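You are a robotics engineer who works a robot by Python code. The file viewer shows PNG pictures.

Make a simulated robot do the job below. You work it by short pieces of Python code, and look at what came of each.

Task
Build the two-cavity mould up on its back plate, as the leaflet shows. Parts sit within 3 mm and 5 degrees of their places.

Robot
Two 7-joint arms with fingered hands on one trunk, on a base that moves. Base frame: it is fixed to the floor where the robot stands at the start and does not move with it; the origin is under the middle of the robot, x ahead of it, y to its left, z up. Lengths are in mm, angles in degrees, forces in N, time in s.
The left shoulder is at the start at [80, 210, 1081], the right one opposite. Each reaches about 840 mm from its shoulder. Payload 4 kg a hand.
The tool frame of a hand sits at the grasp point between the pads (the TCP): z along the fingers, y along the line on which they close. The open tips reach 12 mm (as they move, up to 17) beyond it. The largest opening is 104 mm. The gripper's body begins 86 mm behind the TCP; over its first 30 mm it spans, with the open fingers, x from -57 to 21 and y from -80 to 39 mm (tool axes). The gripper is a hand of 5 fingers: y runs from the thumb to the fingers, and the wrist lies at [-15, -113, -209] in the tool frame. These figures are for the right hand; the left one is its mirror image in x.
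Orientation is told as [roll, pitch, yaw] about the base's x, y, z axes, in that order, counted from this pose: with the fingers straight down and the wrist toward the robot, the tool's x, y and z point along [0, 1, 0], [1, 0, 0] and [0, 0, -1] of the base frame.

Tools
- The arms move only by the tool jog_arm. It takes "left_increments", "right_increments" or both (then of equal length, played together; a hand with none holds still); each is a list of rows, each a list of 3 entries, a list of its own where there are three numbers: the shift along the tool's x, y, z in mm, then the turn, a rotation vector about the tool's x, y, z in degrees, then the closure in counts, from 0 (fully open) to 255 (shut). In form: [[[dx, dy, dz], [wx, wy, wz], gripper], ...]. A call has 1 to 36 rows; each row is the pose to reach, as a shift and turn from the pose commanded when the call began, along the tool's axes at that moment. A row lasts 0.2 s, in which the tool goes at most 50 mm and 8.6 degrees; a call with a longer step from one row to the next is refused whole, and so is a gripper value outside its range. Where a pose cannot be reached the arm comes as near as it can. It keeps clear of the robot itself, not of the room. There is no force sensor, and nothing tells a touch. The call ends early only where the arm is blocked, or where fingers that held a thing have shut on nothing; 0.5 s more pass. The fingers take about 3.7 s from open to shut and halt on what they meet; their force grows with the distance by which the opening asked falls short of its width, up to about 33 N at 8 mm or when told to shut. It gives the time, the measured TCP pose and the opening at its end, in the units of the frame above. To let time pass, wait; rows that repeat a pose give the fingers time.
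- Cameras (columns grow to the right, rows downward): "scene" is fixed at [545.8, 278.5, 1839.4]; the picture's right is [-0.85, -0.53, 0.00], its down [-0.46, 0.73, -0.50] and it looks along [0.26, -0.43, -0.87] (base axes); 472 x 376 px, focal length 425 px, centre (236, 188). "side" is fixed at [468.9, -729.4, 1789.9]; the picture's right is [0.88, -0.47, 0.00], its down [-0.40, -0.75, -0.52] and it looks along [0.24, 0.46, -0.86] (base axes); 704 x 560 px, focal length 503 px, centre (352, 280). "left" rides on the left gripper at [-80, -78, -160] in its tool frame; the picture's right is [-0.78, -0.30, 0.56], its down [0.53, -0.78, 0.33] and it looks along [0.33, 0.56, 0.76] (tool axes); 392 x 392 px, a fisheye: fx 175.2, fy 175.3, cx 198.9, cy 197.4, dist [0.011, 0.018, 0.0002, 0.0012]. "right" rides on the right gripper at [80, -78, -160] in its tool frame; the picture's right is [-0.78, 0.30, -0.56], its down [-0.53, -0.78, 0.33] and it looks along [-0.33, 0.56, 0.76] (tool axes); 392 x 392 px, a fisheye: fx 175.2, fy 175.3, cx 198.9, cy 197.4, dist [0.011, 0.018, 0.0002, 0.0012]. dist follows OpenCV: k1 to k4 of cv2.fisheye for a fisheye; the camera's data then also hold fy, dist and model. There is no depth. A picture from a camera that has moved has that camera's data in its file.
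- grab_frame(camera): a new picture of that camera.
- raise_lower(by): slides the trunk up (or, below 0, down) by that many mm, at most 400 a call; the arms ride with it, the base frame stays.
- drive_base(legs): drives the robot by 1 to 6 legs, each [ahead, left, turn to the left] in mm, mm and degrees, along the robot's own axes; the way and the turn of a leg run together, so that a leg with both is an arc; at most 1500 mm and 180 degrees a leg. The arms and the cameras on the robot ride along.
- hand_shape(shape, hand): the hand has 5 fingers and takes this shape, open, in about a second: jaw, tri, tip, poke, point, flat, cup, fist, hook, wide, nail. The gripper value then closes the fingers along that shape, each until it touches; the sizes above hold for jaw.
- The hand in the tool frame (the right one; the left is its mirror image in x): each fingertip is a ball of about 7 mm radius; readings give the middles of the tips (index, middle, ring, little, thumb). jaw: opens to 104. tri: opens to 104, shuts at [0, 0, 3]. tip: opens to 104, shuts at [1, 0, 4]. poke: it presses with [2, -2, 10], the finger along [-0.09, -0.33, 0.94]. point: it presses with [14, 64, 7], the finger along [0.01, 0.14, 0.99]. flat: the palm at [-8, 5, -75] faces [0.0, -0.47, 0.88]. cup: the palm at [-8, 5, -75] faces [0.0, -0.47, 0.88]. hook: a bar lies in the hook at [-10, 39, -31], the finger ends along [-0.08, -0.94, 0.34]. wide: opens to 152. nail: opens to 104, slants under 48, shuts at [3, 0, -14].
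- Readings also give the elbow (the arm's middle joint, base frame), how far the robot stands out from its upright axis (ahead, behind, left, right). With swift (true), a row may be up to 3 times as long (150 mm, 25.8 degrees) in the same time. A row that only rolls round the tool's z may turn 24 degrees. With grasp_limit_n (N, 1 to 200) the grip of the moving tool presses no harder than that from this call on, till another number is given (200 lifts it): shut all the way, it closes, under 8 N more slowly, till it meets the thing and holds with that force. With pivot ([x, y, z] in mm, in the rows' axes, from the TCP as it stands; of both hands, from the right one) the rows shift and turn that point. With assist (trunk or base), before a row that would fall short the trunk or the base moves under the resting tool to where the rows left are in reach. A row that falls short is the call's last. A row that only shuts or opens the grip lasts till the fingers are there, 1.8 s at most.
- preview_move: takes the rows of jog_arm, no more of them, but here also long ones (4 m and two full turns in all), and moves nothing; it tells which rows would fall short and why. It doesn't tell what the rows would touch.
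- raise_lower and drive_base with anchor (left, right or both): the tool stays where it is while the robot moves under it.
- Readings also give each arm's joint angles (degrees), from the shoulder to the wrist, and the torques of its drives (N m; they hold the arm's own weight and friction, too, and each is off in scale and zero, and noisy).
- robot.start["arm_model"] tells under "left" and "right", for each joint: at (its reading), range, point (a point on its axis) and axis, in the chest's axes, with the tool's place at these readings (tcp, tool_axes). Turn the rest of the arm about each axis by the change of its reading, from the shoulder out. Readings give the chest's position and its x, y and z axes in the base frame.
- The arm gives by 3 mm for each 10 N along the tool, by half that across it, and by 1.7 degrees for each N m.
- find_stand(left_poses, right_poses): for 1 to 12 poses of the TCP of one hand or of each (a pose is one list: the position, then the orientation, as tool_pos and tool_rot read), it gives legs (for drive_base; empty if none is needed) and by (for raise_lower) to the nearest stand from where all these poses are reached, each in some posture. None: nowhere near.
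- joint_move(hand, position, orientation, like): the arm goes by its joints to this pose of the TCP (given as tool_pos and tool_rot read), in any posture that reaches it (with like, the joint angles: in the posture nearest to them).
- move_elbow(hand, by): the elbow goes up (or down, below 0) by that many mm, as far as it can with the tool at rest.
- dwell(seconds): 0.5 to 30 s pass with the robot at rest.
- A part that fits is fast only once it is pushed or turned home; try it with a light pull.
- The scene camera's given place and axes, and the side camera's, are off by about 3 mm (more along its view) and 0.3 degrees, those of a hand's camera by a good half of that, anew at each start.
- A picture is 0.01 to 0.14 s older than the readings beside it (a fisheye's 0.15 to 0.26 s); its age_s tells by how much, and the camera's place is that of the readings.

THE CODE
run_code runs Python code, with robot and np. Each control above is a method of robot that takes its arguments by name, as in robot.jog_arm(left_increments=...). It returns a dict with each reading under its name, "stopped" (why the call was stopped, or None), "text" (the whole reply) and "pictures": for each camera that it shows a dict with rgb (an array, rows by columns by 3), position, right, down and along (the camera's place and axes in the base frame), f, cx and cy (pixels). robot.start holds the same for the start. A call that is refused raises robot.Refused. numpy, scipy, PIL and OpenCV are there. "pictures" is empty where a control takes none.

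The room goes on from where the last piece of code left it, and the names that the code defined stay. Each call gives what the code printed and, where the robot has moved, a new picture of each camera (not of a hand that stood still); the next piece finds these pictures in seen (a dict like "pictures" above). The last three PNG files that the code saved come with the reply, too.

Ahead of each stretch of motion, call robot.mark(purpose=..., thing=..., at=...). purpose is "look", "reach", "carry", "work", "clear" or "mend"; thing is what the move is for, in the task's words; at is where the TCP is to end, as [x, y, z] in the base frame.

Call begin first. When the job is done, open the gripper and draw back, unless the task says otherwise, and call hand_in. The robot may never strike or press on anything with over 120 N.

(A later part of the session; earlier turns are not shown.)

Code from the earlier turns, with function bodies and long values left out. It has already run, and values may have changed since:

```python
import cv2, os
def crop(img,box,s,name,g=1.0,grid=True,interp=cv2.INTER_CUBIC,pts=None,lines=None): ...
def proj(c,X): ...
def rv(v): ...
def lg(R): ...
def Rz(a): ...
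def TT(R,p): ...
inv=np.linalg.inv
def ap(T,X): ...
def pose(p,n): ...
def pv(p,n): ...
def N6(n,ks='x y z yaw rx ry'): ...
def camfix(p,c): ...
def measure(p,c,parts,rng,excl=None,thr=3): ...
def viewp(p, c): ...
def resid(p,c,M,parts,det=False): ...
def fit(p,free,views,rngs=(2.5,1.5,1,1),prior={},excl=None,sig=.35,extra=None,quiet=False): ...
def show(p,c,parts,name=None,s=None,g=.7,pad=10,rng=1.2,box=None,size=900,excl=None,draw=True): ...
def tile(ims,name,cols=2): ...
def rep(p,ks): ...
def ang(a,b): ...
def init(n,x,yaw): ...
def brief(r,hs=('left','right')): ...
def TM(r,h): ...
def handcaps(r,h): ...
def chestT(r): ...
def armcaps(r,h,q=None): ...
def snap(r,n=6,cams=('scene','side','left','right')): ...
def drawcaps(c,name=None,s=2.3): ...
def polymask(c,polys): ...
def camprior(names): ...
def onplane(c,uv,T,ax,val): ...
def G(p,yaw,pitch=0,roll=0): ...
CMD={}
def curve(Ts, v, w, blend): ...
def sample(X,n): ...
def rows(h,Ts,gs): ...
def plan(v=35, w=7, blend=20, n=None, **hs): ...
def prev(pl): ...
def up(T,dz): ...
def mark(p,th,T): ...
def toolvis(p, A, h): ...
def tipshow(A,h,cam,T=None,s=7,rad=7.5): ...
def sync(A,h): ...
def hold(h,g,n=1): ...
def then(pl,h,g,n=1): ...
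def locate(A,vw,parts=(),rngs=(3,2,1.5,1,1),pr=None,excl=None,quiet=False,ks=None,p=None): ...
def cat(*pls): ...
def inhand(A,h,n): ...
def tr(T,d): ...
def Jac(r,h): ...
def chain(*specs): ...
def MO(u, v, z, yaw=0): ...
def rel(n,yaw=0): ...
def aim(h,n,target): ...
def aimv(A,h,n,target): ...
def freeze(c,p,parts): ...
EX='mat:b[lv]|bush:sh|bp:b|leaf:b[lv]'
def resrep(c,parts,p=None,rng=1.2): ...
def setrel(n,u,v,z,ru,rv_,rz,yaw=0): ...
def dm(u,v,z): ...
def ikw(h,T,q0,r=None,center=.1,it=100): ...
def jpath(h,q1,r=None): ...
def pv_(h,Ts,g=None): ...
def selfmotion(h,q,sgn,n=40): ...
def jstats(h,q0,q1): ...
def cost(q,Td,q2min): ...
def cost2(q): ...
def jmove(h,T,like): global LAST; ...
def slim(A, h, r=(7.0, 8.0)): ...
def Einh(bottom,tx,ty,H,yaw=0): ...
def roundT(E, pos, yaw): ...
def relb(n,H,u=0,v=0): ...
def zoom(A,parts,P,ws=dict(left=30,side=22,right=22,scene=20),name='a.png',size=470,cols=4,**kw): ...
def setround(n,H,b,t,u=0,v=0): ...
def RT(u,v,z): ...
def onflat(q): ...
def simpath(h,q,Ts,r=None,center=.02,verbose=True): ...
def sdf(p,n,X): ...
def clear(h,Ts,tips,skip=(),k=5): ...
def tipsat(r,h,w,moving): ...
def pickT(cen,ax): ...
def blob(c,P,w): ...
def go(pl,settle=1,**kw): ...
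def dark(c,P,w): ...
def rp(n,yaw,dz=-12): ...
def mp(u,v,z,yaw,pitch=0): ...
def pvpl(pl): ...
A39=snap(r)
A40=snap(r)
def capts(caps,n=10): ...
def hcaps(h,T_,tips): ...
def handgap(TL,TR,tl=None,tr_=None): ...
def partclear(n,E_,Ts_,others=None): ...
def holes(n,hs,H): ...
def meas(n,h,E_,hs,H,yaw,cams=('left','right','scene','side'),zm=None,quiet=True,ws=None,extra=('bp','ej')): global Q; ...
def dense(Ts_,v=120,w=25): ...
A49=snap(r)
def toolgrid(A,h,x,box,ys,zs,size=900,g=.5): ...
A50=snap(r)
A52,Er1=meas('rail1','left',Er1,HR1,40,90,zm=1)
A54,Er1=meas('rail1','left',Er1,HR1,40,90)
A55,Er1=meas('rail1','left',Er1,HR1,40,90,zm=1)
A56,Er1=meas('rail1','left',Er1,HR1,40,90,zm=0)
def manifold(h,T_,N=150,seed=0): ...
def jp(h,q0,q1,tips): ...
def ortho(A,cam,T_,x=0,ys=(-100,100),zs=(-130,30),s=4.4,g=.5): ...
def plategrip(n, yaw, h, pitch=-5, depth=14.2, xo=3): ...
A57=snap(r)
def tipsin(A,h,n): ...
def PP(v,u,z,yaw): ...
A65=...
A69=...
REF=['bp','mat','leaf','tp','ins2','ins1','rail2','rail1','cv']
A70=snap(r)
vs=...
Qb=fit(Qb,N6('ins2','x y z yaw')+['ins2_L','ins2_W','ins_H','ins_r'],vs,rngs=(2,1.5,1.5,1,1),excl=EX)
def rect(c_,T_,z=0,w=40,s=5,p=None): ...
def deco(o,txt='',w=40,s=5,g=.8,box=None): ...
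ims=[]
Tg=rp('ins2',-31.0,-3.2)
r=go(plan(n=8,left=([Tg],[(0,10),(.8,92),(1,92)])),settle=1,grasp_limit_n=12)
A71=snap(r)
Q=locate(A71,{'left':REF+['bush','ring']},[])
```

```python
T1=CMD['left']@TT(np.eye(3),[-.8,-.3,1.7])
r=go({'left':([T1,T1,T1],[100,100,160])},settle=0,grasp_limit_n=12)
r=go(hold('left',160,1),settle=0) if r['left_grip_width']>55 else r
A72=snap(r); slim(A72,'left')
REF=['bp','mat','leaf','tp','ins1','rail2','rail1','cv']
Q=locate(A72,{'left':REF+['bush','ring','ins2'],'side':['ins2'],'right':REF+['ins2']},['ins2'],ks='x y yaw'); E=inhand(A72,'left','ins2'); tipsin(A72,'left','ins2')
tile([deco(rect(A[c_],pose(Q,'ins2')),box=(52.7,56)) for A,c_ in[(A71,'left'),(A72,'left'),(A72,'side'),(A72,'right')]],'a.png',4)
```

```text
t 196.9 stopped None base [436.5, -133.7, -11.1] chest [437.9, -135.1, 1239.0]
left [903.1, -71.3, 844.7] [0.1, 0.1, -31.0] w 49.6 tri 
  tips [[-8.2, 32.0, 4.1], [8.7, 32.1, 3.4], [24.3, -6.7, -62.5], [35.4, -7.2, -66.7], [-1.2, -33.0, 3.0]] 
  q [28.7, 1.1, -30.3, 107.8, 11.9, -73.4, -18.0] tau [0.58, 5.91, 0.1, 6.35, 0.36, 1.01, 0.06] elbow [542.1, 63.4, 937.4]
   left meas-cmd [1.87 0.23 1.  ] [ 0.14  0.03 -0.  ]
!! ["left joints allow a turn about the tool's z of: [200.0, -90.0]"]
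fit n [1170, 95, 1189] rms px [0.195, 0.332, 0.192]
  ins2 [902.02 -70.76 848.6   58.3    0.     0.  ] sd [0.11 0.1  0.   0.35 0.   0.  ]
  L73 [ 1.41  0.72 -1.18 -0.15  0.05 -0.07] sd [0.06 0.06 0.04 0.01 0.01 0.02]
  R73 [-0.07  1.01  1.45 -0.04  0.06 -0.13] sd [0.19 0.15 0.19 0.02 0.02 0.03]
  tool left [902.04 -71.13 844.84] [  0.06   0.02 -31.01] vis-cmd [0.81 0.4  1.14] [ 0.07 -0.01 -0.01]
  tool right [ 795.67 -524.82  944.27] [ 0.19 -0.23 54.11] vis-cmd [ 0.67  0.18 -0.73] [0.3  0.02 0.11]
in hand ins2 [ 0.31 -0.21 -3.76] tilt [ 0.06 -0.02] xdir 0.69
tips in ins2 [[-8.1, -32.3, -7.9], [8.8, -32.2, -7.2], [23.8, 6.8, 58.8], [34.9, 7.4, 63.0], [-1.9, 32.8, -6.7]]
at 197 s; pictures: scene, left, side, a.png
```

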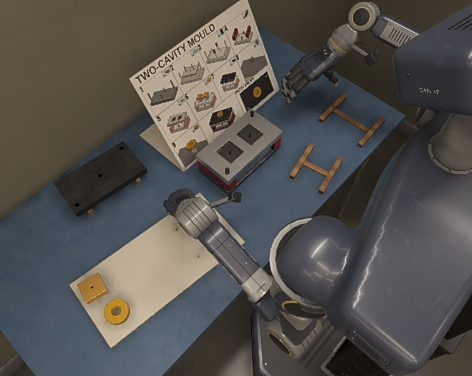

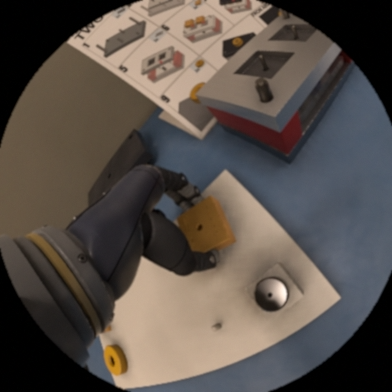

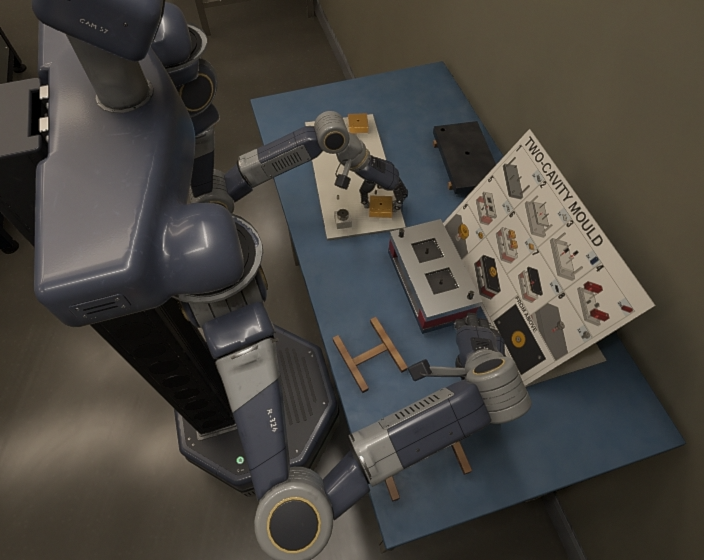

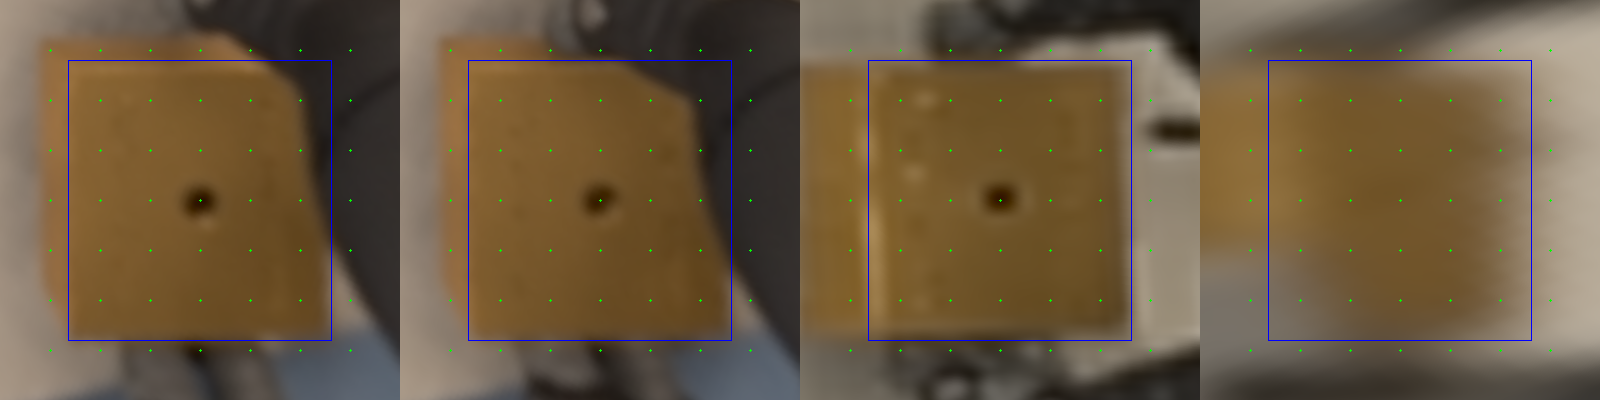

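```python
Ei=E.copy(); sync(A72,'left')
Thov=MO(-40,0,100,0)@inv(Ei)
mark('carry','insert',MO(-40,0,75,0)@inv(Ei))
v1=up(CMD['left'],60); v2=TT(Rz(9)@CMD['left'][:3,:3],MO(140,-10,122)[:3,3]); v3=tr(Thov,dm(30,0,16))
pl=plan(v=26,w=6,blend=25,left=([v1,v2,v3,Thov],None)); print(len(pl['left'][0]),handgap(Thov,CMD['right']))
partclear('ins2',Ei,pl['left'][0])
r=go(pl,settle=2)
HI=lambda u:[((0,0),(u,0)),((26,28),(u+26,-28)),((-26,-28),(u-26,28))]
A73,E=meas('ins2','left',Ei,HI(-40),19.4,0,zm=1,ws=dict(left=45,right=35,side=30,scene=30),extra=('bp','cv','ej'),quiet=False)
```

```text
16 104.61683641540333
mat 7 | mat 24 | mat 47 | bush 66 | cv 53 | cv 40 | cv 37 | bp 27 | bp 27 | bp 26 | bp 25 | ej 29 | ej 27 | ej 20 | ej 14 | ej 11
t 200.6 stopped None base [436.5, -133.7, -11.1] chest [438.9, -136.5, 1239.8]
left [885.6, -341.3, 936.1] [0.0, 0.2, -10.8] w 49.3 tri 
  tips [[-8.2, 32.0, 4.1], [8.7, 32.1, 3.4], [24.8, -5.2, -64.5], [36.6, -5.4, -71.1], [-1.2, -33.0, 3.0]] 
  q [-23.1, 42.9, -38.8, 80.4, -5.5, -95.3, 57.2] tau [0.96, 14.4, 2.33, 6.53, -0.98, 0.88, 0.1] elbow [723.6, -39.1, 1009.0]
   left meas-cmd [-0.92  1.18  0.56] [-0.03  0.19 -0.24]
!! ["left joints allow a turn about the tool's z of: [160.0, -90.0]"]
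fit n [667, 1069, 357, 375] rms px [0.178, 0.188, 0.184, 0.196]
  ins2 [ 885.14 -342.17  939.36   80.01    1.28   -0.21] sd [0.14 0.1  0.18 0.26 0.43 0.36]
  L74 [ 2.03 -0.39 -0.22  0.03  0.02 -0.13] sd [0.16 0.11 0.08 0.01 0.02 0.03]
  R74 [ 0.22  1.22  1.49 -0.04  0.03 -0.15] sd [0.2  0.16 0.21 0.02 0.03 0.03]
  tool left [ 885.21 -342.37  935.54] [  0.08   0.1  -10.72] vis-cmd [-1.31  0.11 -0.01] [ 0.03  0.08 -0.16]
  tool right [ 795.93 -525.05  944.26] [ 0.2  -0.19 54.12] vis-cmd [ 0.93 -0.05 -0.74] [0.27 0.05 0.12]
vis-cmd [-1.31  0.11 -0.01] [ 0.03  0.08 -0.16]
in hand ins2 [ 0.19 -0.11 -3.83] tilt [-0.11  1.18] xdir -0.72
ins2 u -40.26 v -1.20 z 100.06 rot about u 1.28 v 0.19 z 1.25
  hole for (-40, 0) bottom du -0.20 dv -1.64 z 80.67   top du -0.26 dv -1.20
  hole for (-14, -28) bottom du -0.82 dv -2.19 z 81.39   top du -0.88 dv -1.76
  hole for (-66, 28) bottom du 0.42 dv -1.08 z 79.95   top du 0.36 dv -0.65
at 201 s; pictures: scene, left, side, a.png
```

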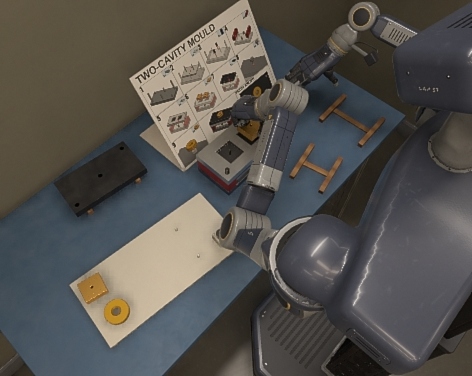

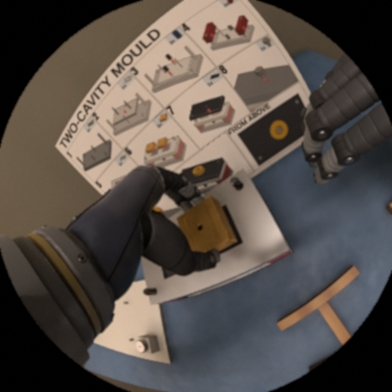

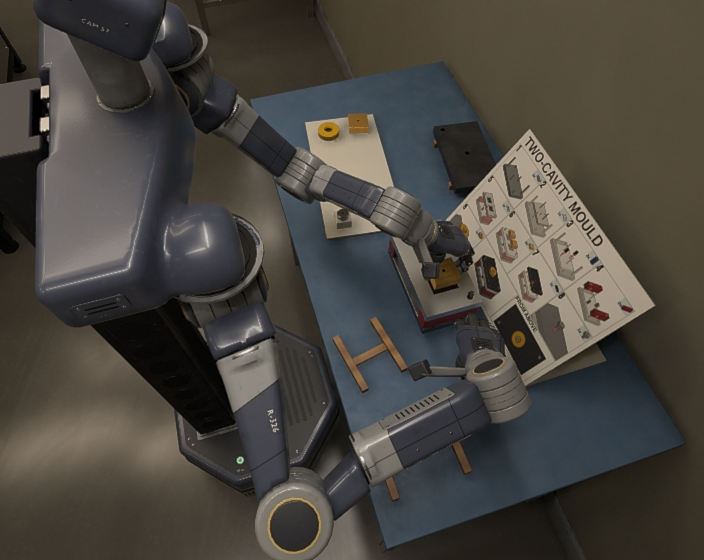

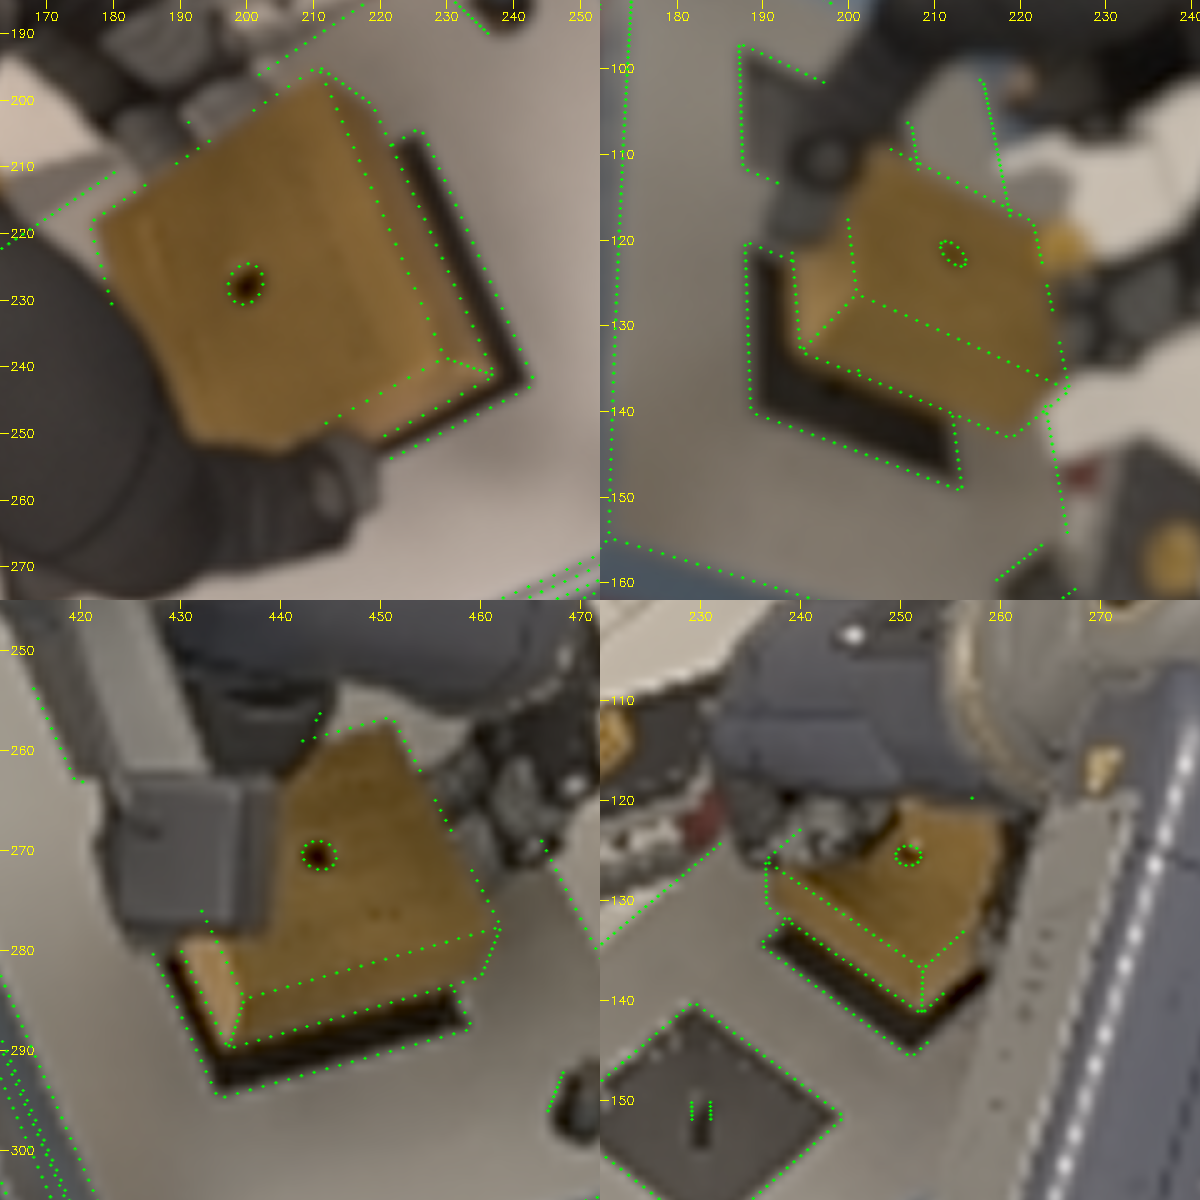

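```python
setrel('ins2',-40.26,-1.25,100.06,.7,.1,.75)
T1=aimv(A73,'left','ins2',MO(-40.2,0.0,91.5,0.05))
r=go(plan(n=4,left=([T1],None)),settle=1)
A74,E=meas('ins2','left',E,HI(-40),19.4,0,extra=('bp','cv','ej'))
tile([deco(rect(A74[c_],pose(Q,'ins2'),z_),box=(52.7,56)) for z_ in(0,-19.4) for c_ in('left','side','scene','right')],'a.png',4)
```

```text
t 201.9 stopped None base [436.5, -133.7, -11.1] chest [438.9, -136.6, 1239.8]
left [886.8, -341.8, 925.8] [-0.1, -0.3, -11.2] w 48.5 tri 
  tips [[-8.6, 32.1, 3.3], [8.7, 32.2, 4.0], [24.6, -4.3, -64.2], [36.6, -5.4, -71.1], [2.0, -32.2, 2.7]] 
  q [-22.6, 41.7, -39.4, 80.1, -6.3, -93.3, 57.1] tau [0.61, 14.65, 2.21, 6.39, -0.97, 0.78, 0.06] elbow [720.0, -39.2, 1004.8]
   left meas-cmd [-1.    0.88 -1.19] [0.01 0.38 0.06]
!! ["left joints allow a turn about the tool's z of: [150.0, -90.0]"]
vis-cmd [-0.89  0.71 -0.63] [ 0.17  0.2  -0.02]
in hand ins2 [ 0.71 -0.25 -3.66] tilt [-0.26  0.76] xdir 1.84
ins2 u -39.02 v 0.22 z 90.71 rot about u 0.32 v 0.34 z -1.87
  hole for (-40, 0) bottom du 1.09 dv 0.11 z 71.31   top du 0.98 dv 0.22
  hole for (-14, -28) bottom du 1.99 dv 0.98 z 71.63   top du 1.87 dv 1.08
  hole for (-66, 28) bottom du 0.20 dv -0.75 z 71.00   top du 0.08 dv -0.64
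at 202 s; pictures: scene, left, side, a.png
```

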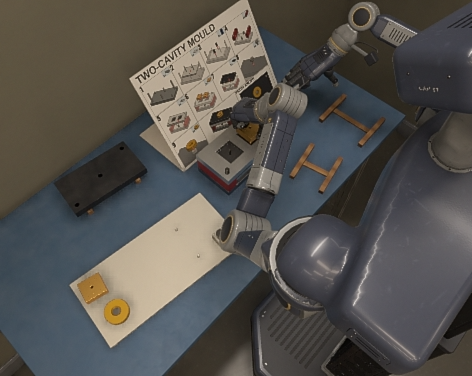

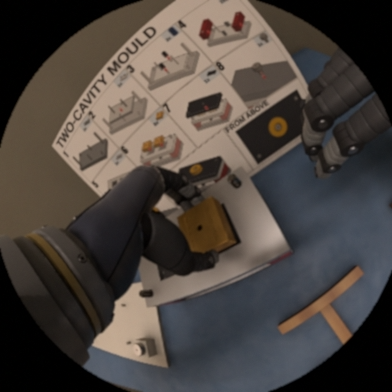

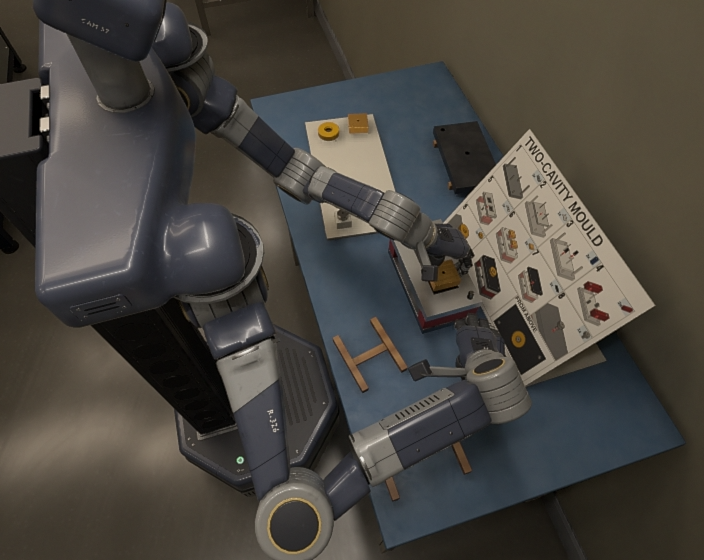

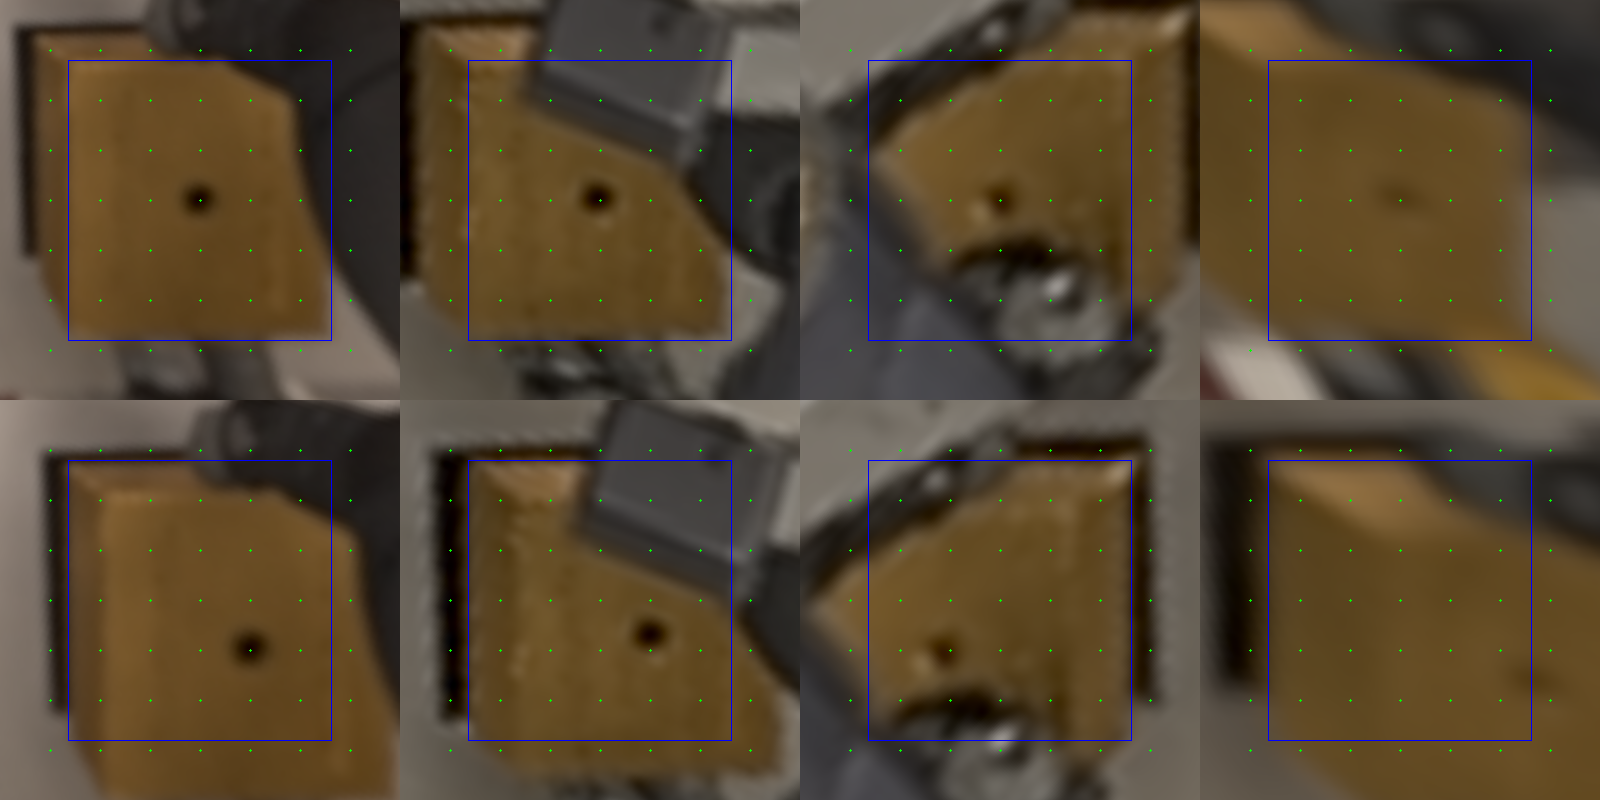

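```python
setrel('ins2',-39.35,.1,90.7,.3,.2,-1.0)
T1=aimv(A74,'left','ins2',MO(-40.2,0.1,89.5,0.05));T2=aimv(A74,'left','ins2',MO(-40.2,0.15,81.5,0.05))
r=go(plan(n=6,blend=0,left=([T1,T2],None)),settle=1)
A75,E=meas('ins2','left',E,HI(-40),19.4,0,extra=('bp','cv','ej'))
tile([deco(rect(A75[c_],T_,0),box=(53,56)) for T_ in(MO(-40.26,.38,(inv(pose(Q,'bp'))@pose(Q,'ins2'))[2,3]),MO(-40.26,.38,60)) for c_ in('left','side','scene','right')],'a.png',4)
```

```text
t 203.4 stopped None base [436.5, -133.7, -11.1] chest [438.8, -136.5, 1239.8]
left [886.2, -342.6, 917.5] [-0.2, -0.9, -10.4] w 48.2 tri 
  tips [[-8.6, 32.1, 3.3], [8.6, 31.2, 4.2], [24.6, -4.3, -64.2], [36.6, -5.4, -71.1], [0.0, -33.1, 3.6]] 
  q [-23.0, 40.8, -39.7, 79.2, -7.6, -92.1, 58.8] tau [0.57, 14.67, 1.96, 6.38, -1.01, 0.96, 0.12] elbow [716.1, -32.7, 1003.4]
   left meas-cmd [-1.51  0.94 -0.29] [ 0.06  0.07 -0.2 ]
!! ["left joints allow a turn about the tool's z of: [150.0, -90.0]"]
vis-cmd [-1.2   0.33 -0.25] [ 0.16 -0.12 -0.15]
in hand ins2 [ 0.1  -0.64 -2.93] tilt [0.84 0.91] xdir 1.1
ins2 u -40.93 v -0.36 z 81.16 rot about u -0.17 v -0.90 z -0.23
  hole for (-40, 0) bottom du -1.24 dv -0.30 z 61.76   top du -0.93 dv -0.36
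  hole for (-14, -28) bottom du -1.13 dv -0.19 z 61.27   top du -0.82 dv -0.25
  hole for (-66, 28) bottom du -1.34 dv -0.40 z 62.26   top du -1.04 dv -0.46
at 203 s; pictures: scene, left, side, a.png
```

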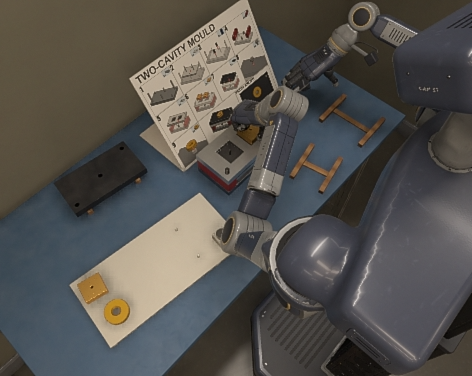

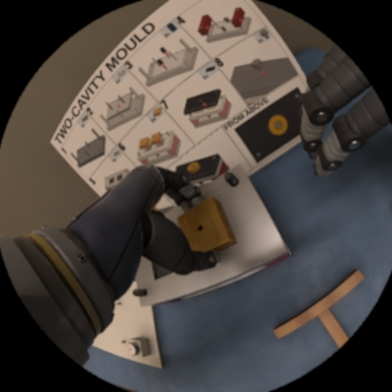

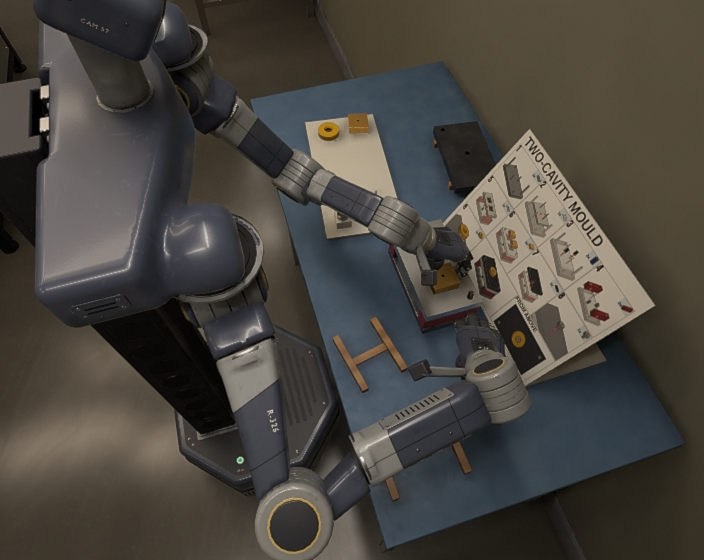

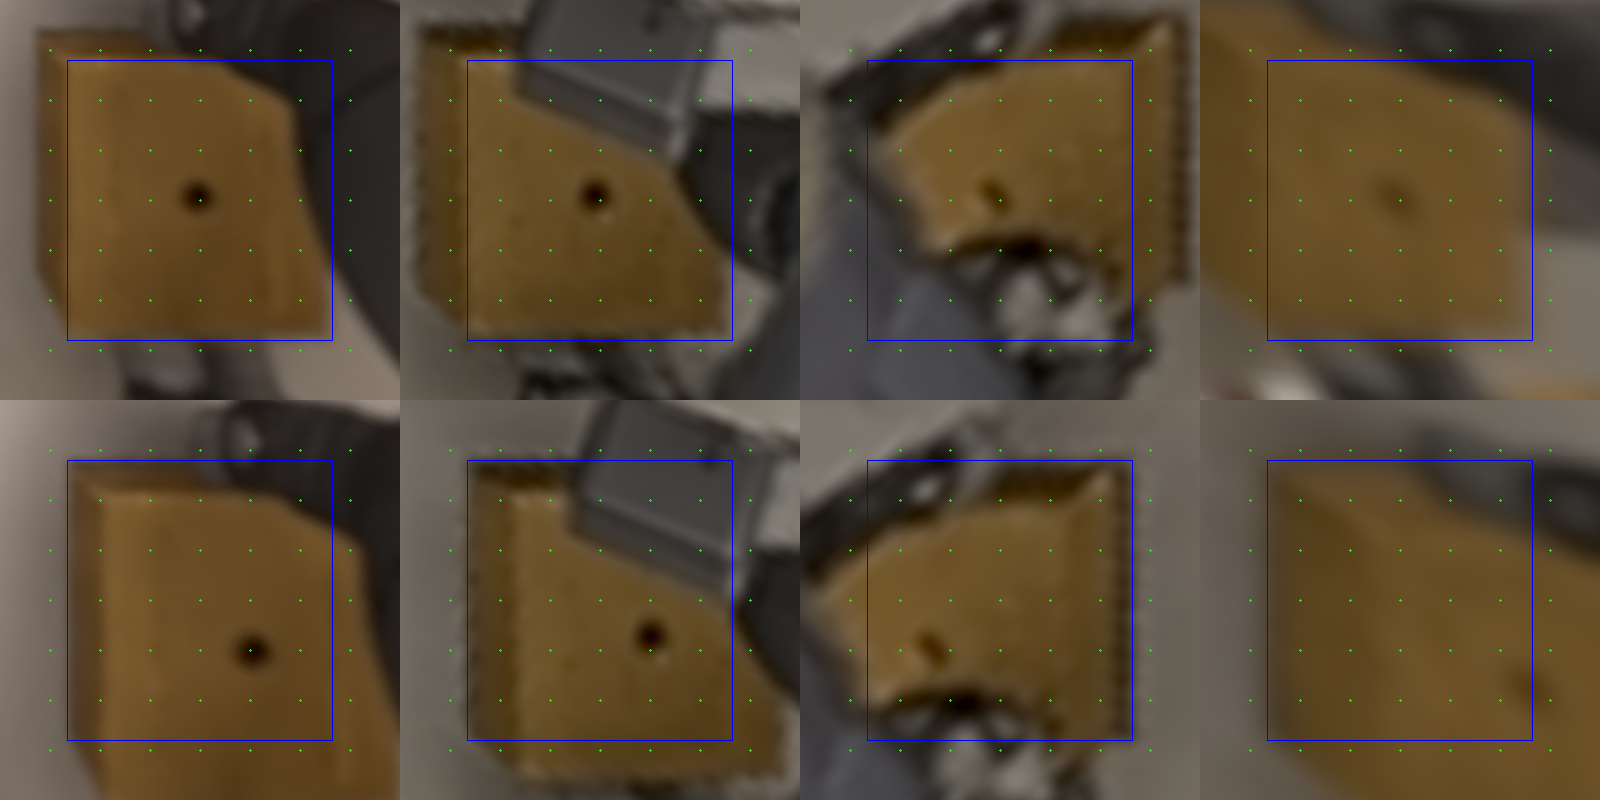

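```python
T1=tr(CMD['left'],dm(.5,.55,-1.5));T2=tr(CMD['left'],dm(.5,.55,-6.2))
r=go(plan(n=5,blend=0,left=([T1,T2],None)),settle=1)
A76,E=meas('ins2','left',E,HI(-40),19.4,0,extra=('bp','cv','ej'),zm=1,ws=dict(left=45,right=35,side=30,scene=30))
```

```text
t 204.7 stopped None base [436.5, -133.6, -11.1] chest [439.0, -134.7, 1239.9]
left [888.2, -342.4, 912.0] [-0.3, -0.8, -10.4] w 48.2 tri 
  tips [[-9.1, 30.9, 3.8], [8.6, 31.2, 4.2], [24.6, -4.3, -64.2], [36.6, -5.4, -71.1], [-0.3, -34.2, 2.6]] 
  q [-23.0, 40.6, -39.6, 78.2, -7.5, -91.0, 58.8] tau [0.13, 13.58, 1.72, 4.5, -0.61, 1.33, 0.2] elbow [715.0, -33.8, 1003.0]
   left meas-cmd [-0.15  0.75  0.41] [-0.03  0.18 -0.2 ]
!! ["left joints allow a turn about the tool's z of: [150.0, -90.0]"]
vis-cmd [-0.57  0.17  1.2 ] [ 0.01 -0.04 -0.24]
in hand ins2 [ 1.56 -0.74 -2.74] tilt [3.77 1.45] xdir 1.06
ins2 u -38.99 v 0.73 z 76.21 rot about u 0.37 v -4.01 z -0.34
  hole for (-40, 0) bottom du -0.35 dv 0.60 z 56.86   top du 1.01 dv 0.73
  hole for (-14, -28) bottom du -0.24 dv 0.75 z 55.22   top du 1.12 dv 0.88
  hole for (-66, 28) bottom du -0.45 dv 0.45 z 58.50   top du 0.90 dv 0.58
at 205 s; pictures: scene, left, side, a.png
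```

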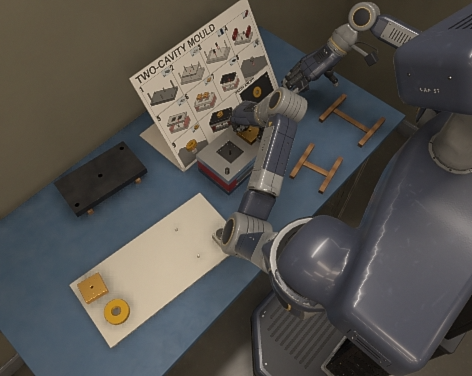

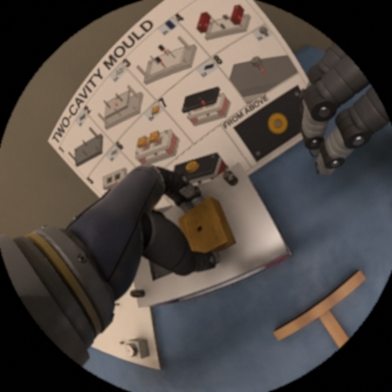

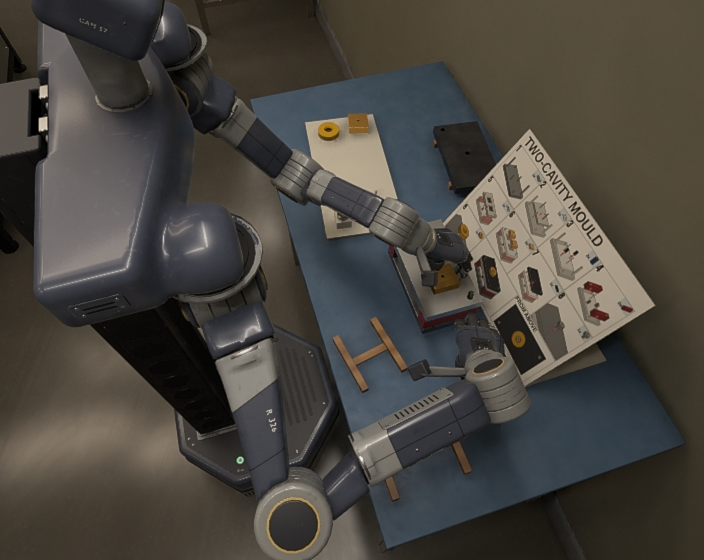

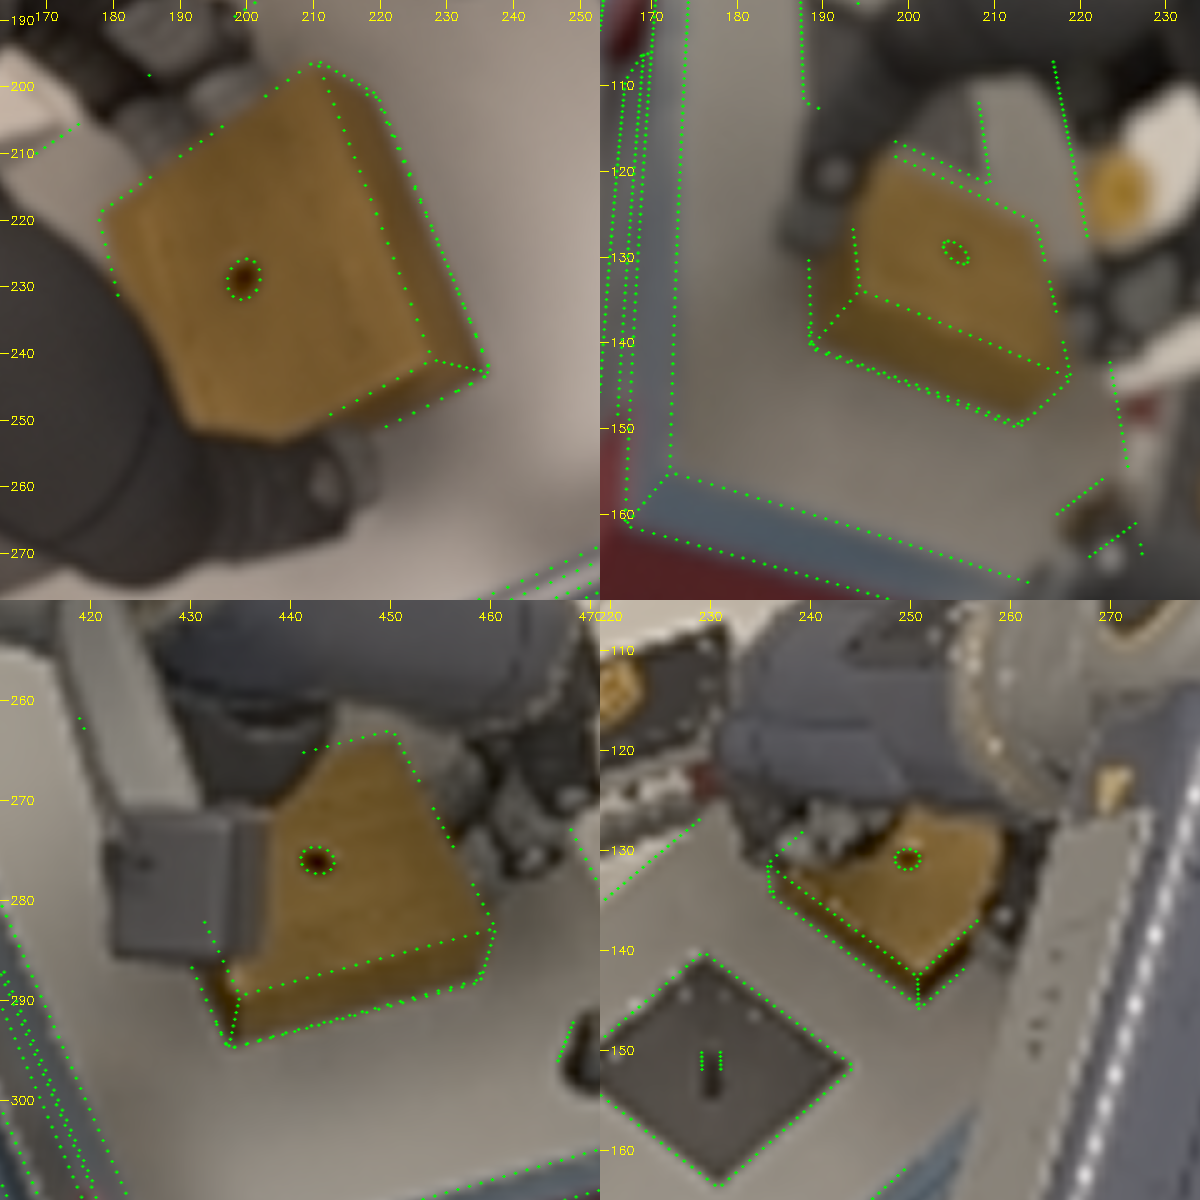

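```python
tile([crop(A['left']['avg'],[165,185,245,265],6,None,.6) for A in(A73,A74,A75,A76)]+[crop(A['right']['avg'],[180,105,230,155],9.6,None,.6) for A in(A73,A74,A75,A76)],'a.png',4)
Qt=locate(A76,{c_:(REF if c_ in CMD else ['cv'])+['ins2'] for c_ in('left','right','side','scene')},['ins2'],ks='x y z yaw rx ry',excl='ins2:b[lv]',p={**Q,'ins2.ry':0,'ins2.rx':0})
D=inv(pose(Q,'bp'))@pose(Qt,'ins2'); print(D[:3,3],lg(D[:3,:3])); tipsin(A76,'left','cv')
```

```text
fit n [521, 1028, 295, 314] rms px [0.149, 0.196, 0.24, 0.156]
  ins2 [ 887.18 -341.08  915.86   79.01    0.86    2.01] sd [0.16 0.14 0.23 0.35 0.4  0.5 ]
  L77 [-0.05  0.97 -0.87  0.09  0.25 -0.16] sd [0.15 0.11 0.09 0.01 0.02 0.03]
  R77 [ 0.27  1.06  1.79 -0.06  0.05 -0.14] sd [0.21 0.16 0.21 0.02 0.03 0.03]
  tool left [ 887.78 -342.96  912.81] [ -0.24  -1.   -10.45] vis-cmd [-0.57  0.19  1.22] [-0.   -0.03 -0.24]
  tool right [ 795.7  -524.55  944.42] [ 0.15 -0.21 54.13] vis-cmd [ 0.7   0.45 -0.58] [ 0.26 -0.01  0.13]
[-38.8   -0.58  76.56] [0.85 2.01 0.25]
tips in cv [[49.0, 32.2, 10.3], [31.3, 32.3, 9.8], [15.4, -4.5, 77.5], [3.3, -5.9, 84.3], [41.0, -33.0, 10.3]]
at 205 s; pictures: a.png
```

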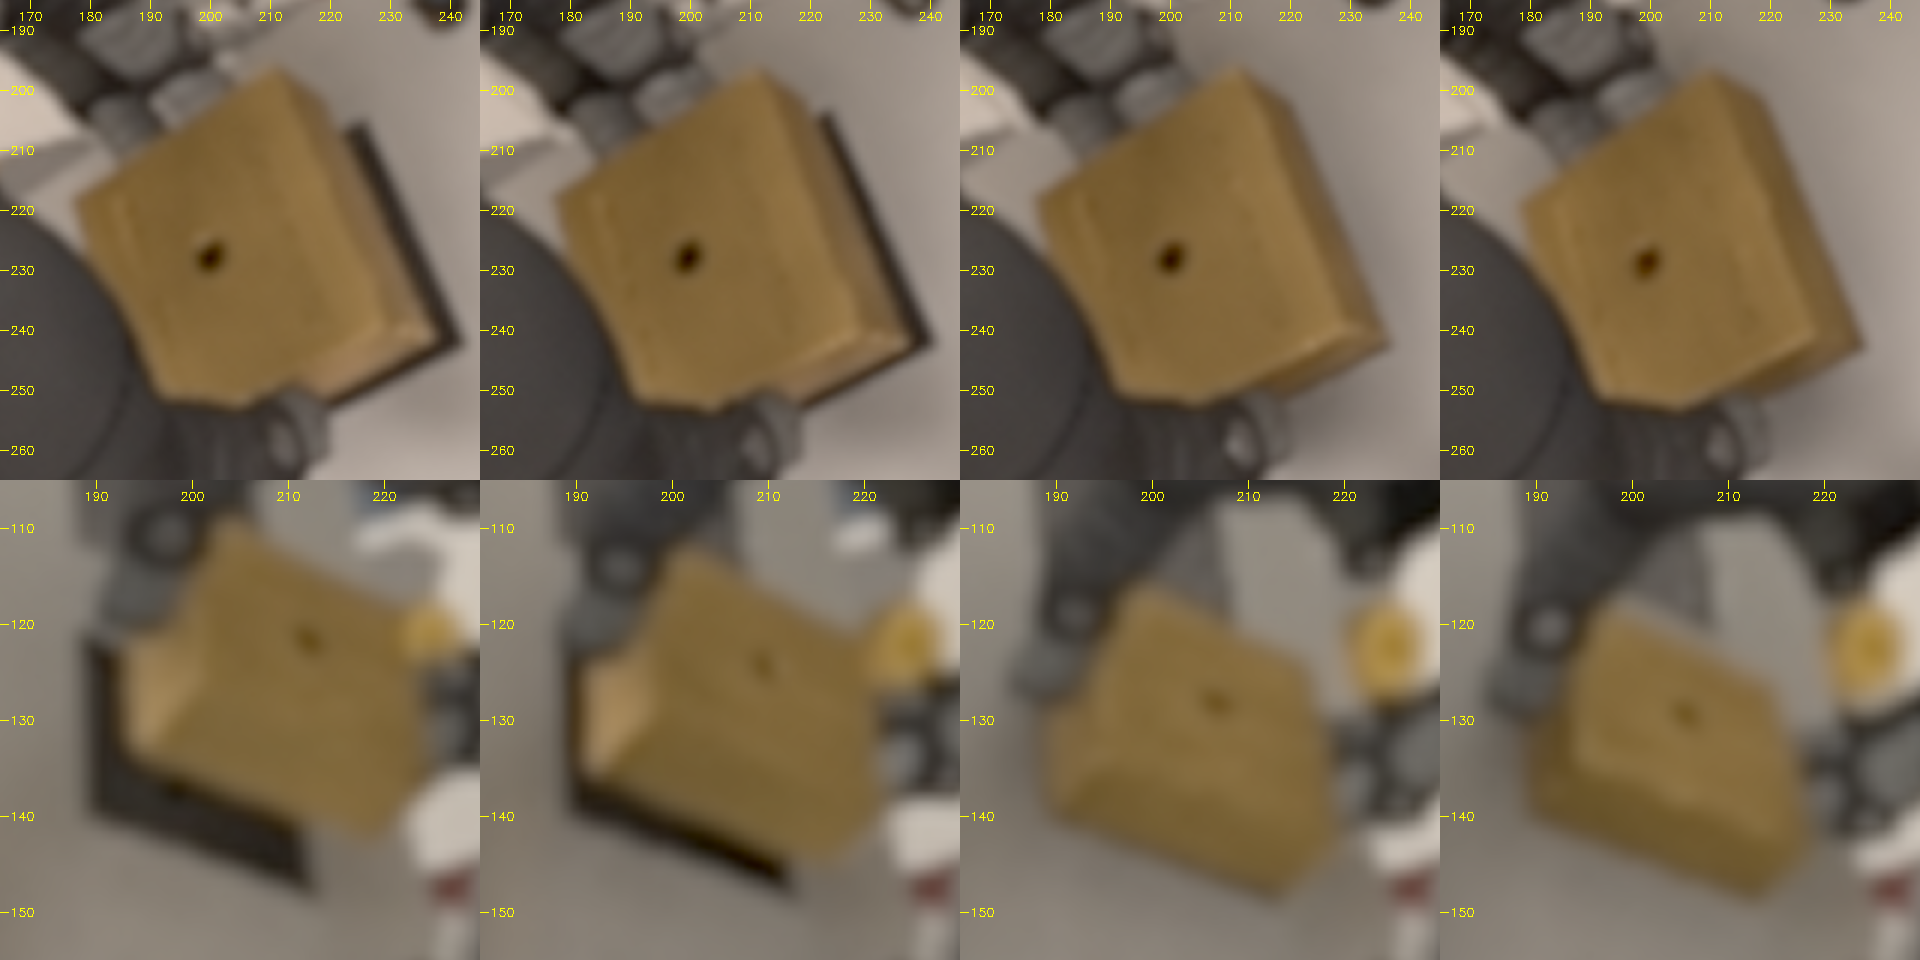

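```python
T1=tr(CMD['left'],dm(.7,0,-.3)); T1[:3,:3]=rv(dm(0,2.2,0))@T1[:3,:3]
r=go(plan(n=3,left=([T1],None)),settle=1)
A77,E=meas('ins2','left',Ei,HI(-40),19.4,0,extra=('bp','cv','ej'))
tipsin(A77,'left','cv')
tile([crop(A['left']['avg'],[165,185,245,265],6,None,.6) for A in(A75,A76,A77)]+[crop(A['right']['avg'],[180,105,230,155],9.6,None,.6) for A in(A75,A76,A77)],'a.png',3)
```

```text
t 205.6 stopped None base [436.5, -133.7, -11.1] chest [439.3, -135.2, 1239.8]
left [888.1, -342.1, 912.0] [1.8, -0.7, -10.4] w 48.2 tri 
  tips [[-9.1, 30.9, 3.8], [8.6, 31.2, 4.2], [24.6, -4.3, -64.2], [36.6, -5.4, -71.1], [-0.1, -32.6, 2.7]] 
  q [-23.9, 41.7, -39.9, 76.9, -7.9, -92.5, 58.5] tau [0.36, 12.6, 1.42, 4.22, -0.68, 0.87, 0.09] elbow [717.2, -37.9, 1007.8]
   left meas-cmd [-0.38  0.37  0.71] [-0.1   0.34 -0.16]
!! ["left joints allow a turn about the tool's z of: [150.0, -80.0]"]
vis-cmd [-0.54 -0.42  1.15] [-0.41  0.21  0.07]
in hand ins2 [ 1.25 -1.27 -3.78] tilt [4.54 2.51] xdir 0.65
ins2 u -39.31 v 0.33 z 76.94 rot about u 1.58 v -3.05 z 0.34
  hole for (-40, 0) bottom du -0.34 dv -0.20 z 57.57   top du 0.69 dv 0.33
  hole for (-14, -28) bottom du -0.52 dv -0.37 z 56.97   top du 0.51 dv 0.17
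  hole for (-66, 28) bottom du -0.16 dv -0.04 z 58.18   top du 0.88 dv 0.49
tips in cv [[48.6, 32.4, 9.6], [30.9, 32.4, 9.6], [17.2, -4.4, 77.9], [5.4, -5.8, 85.1], [40.8, -31.2, 10.0]]
at 206 s; pictures: scene, side, a.png
```

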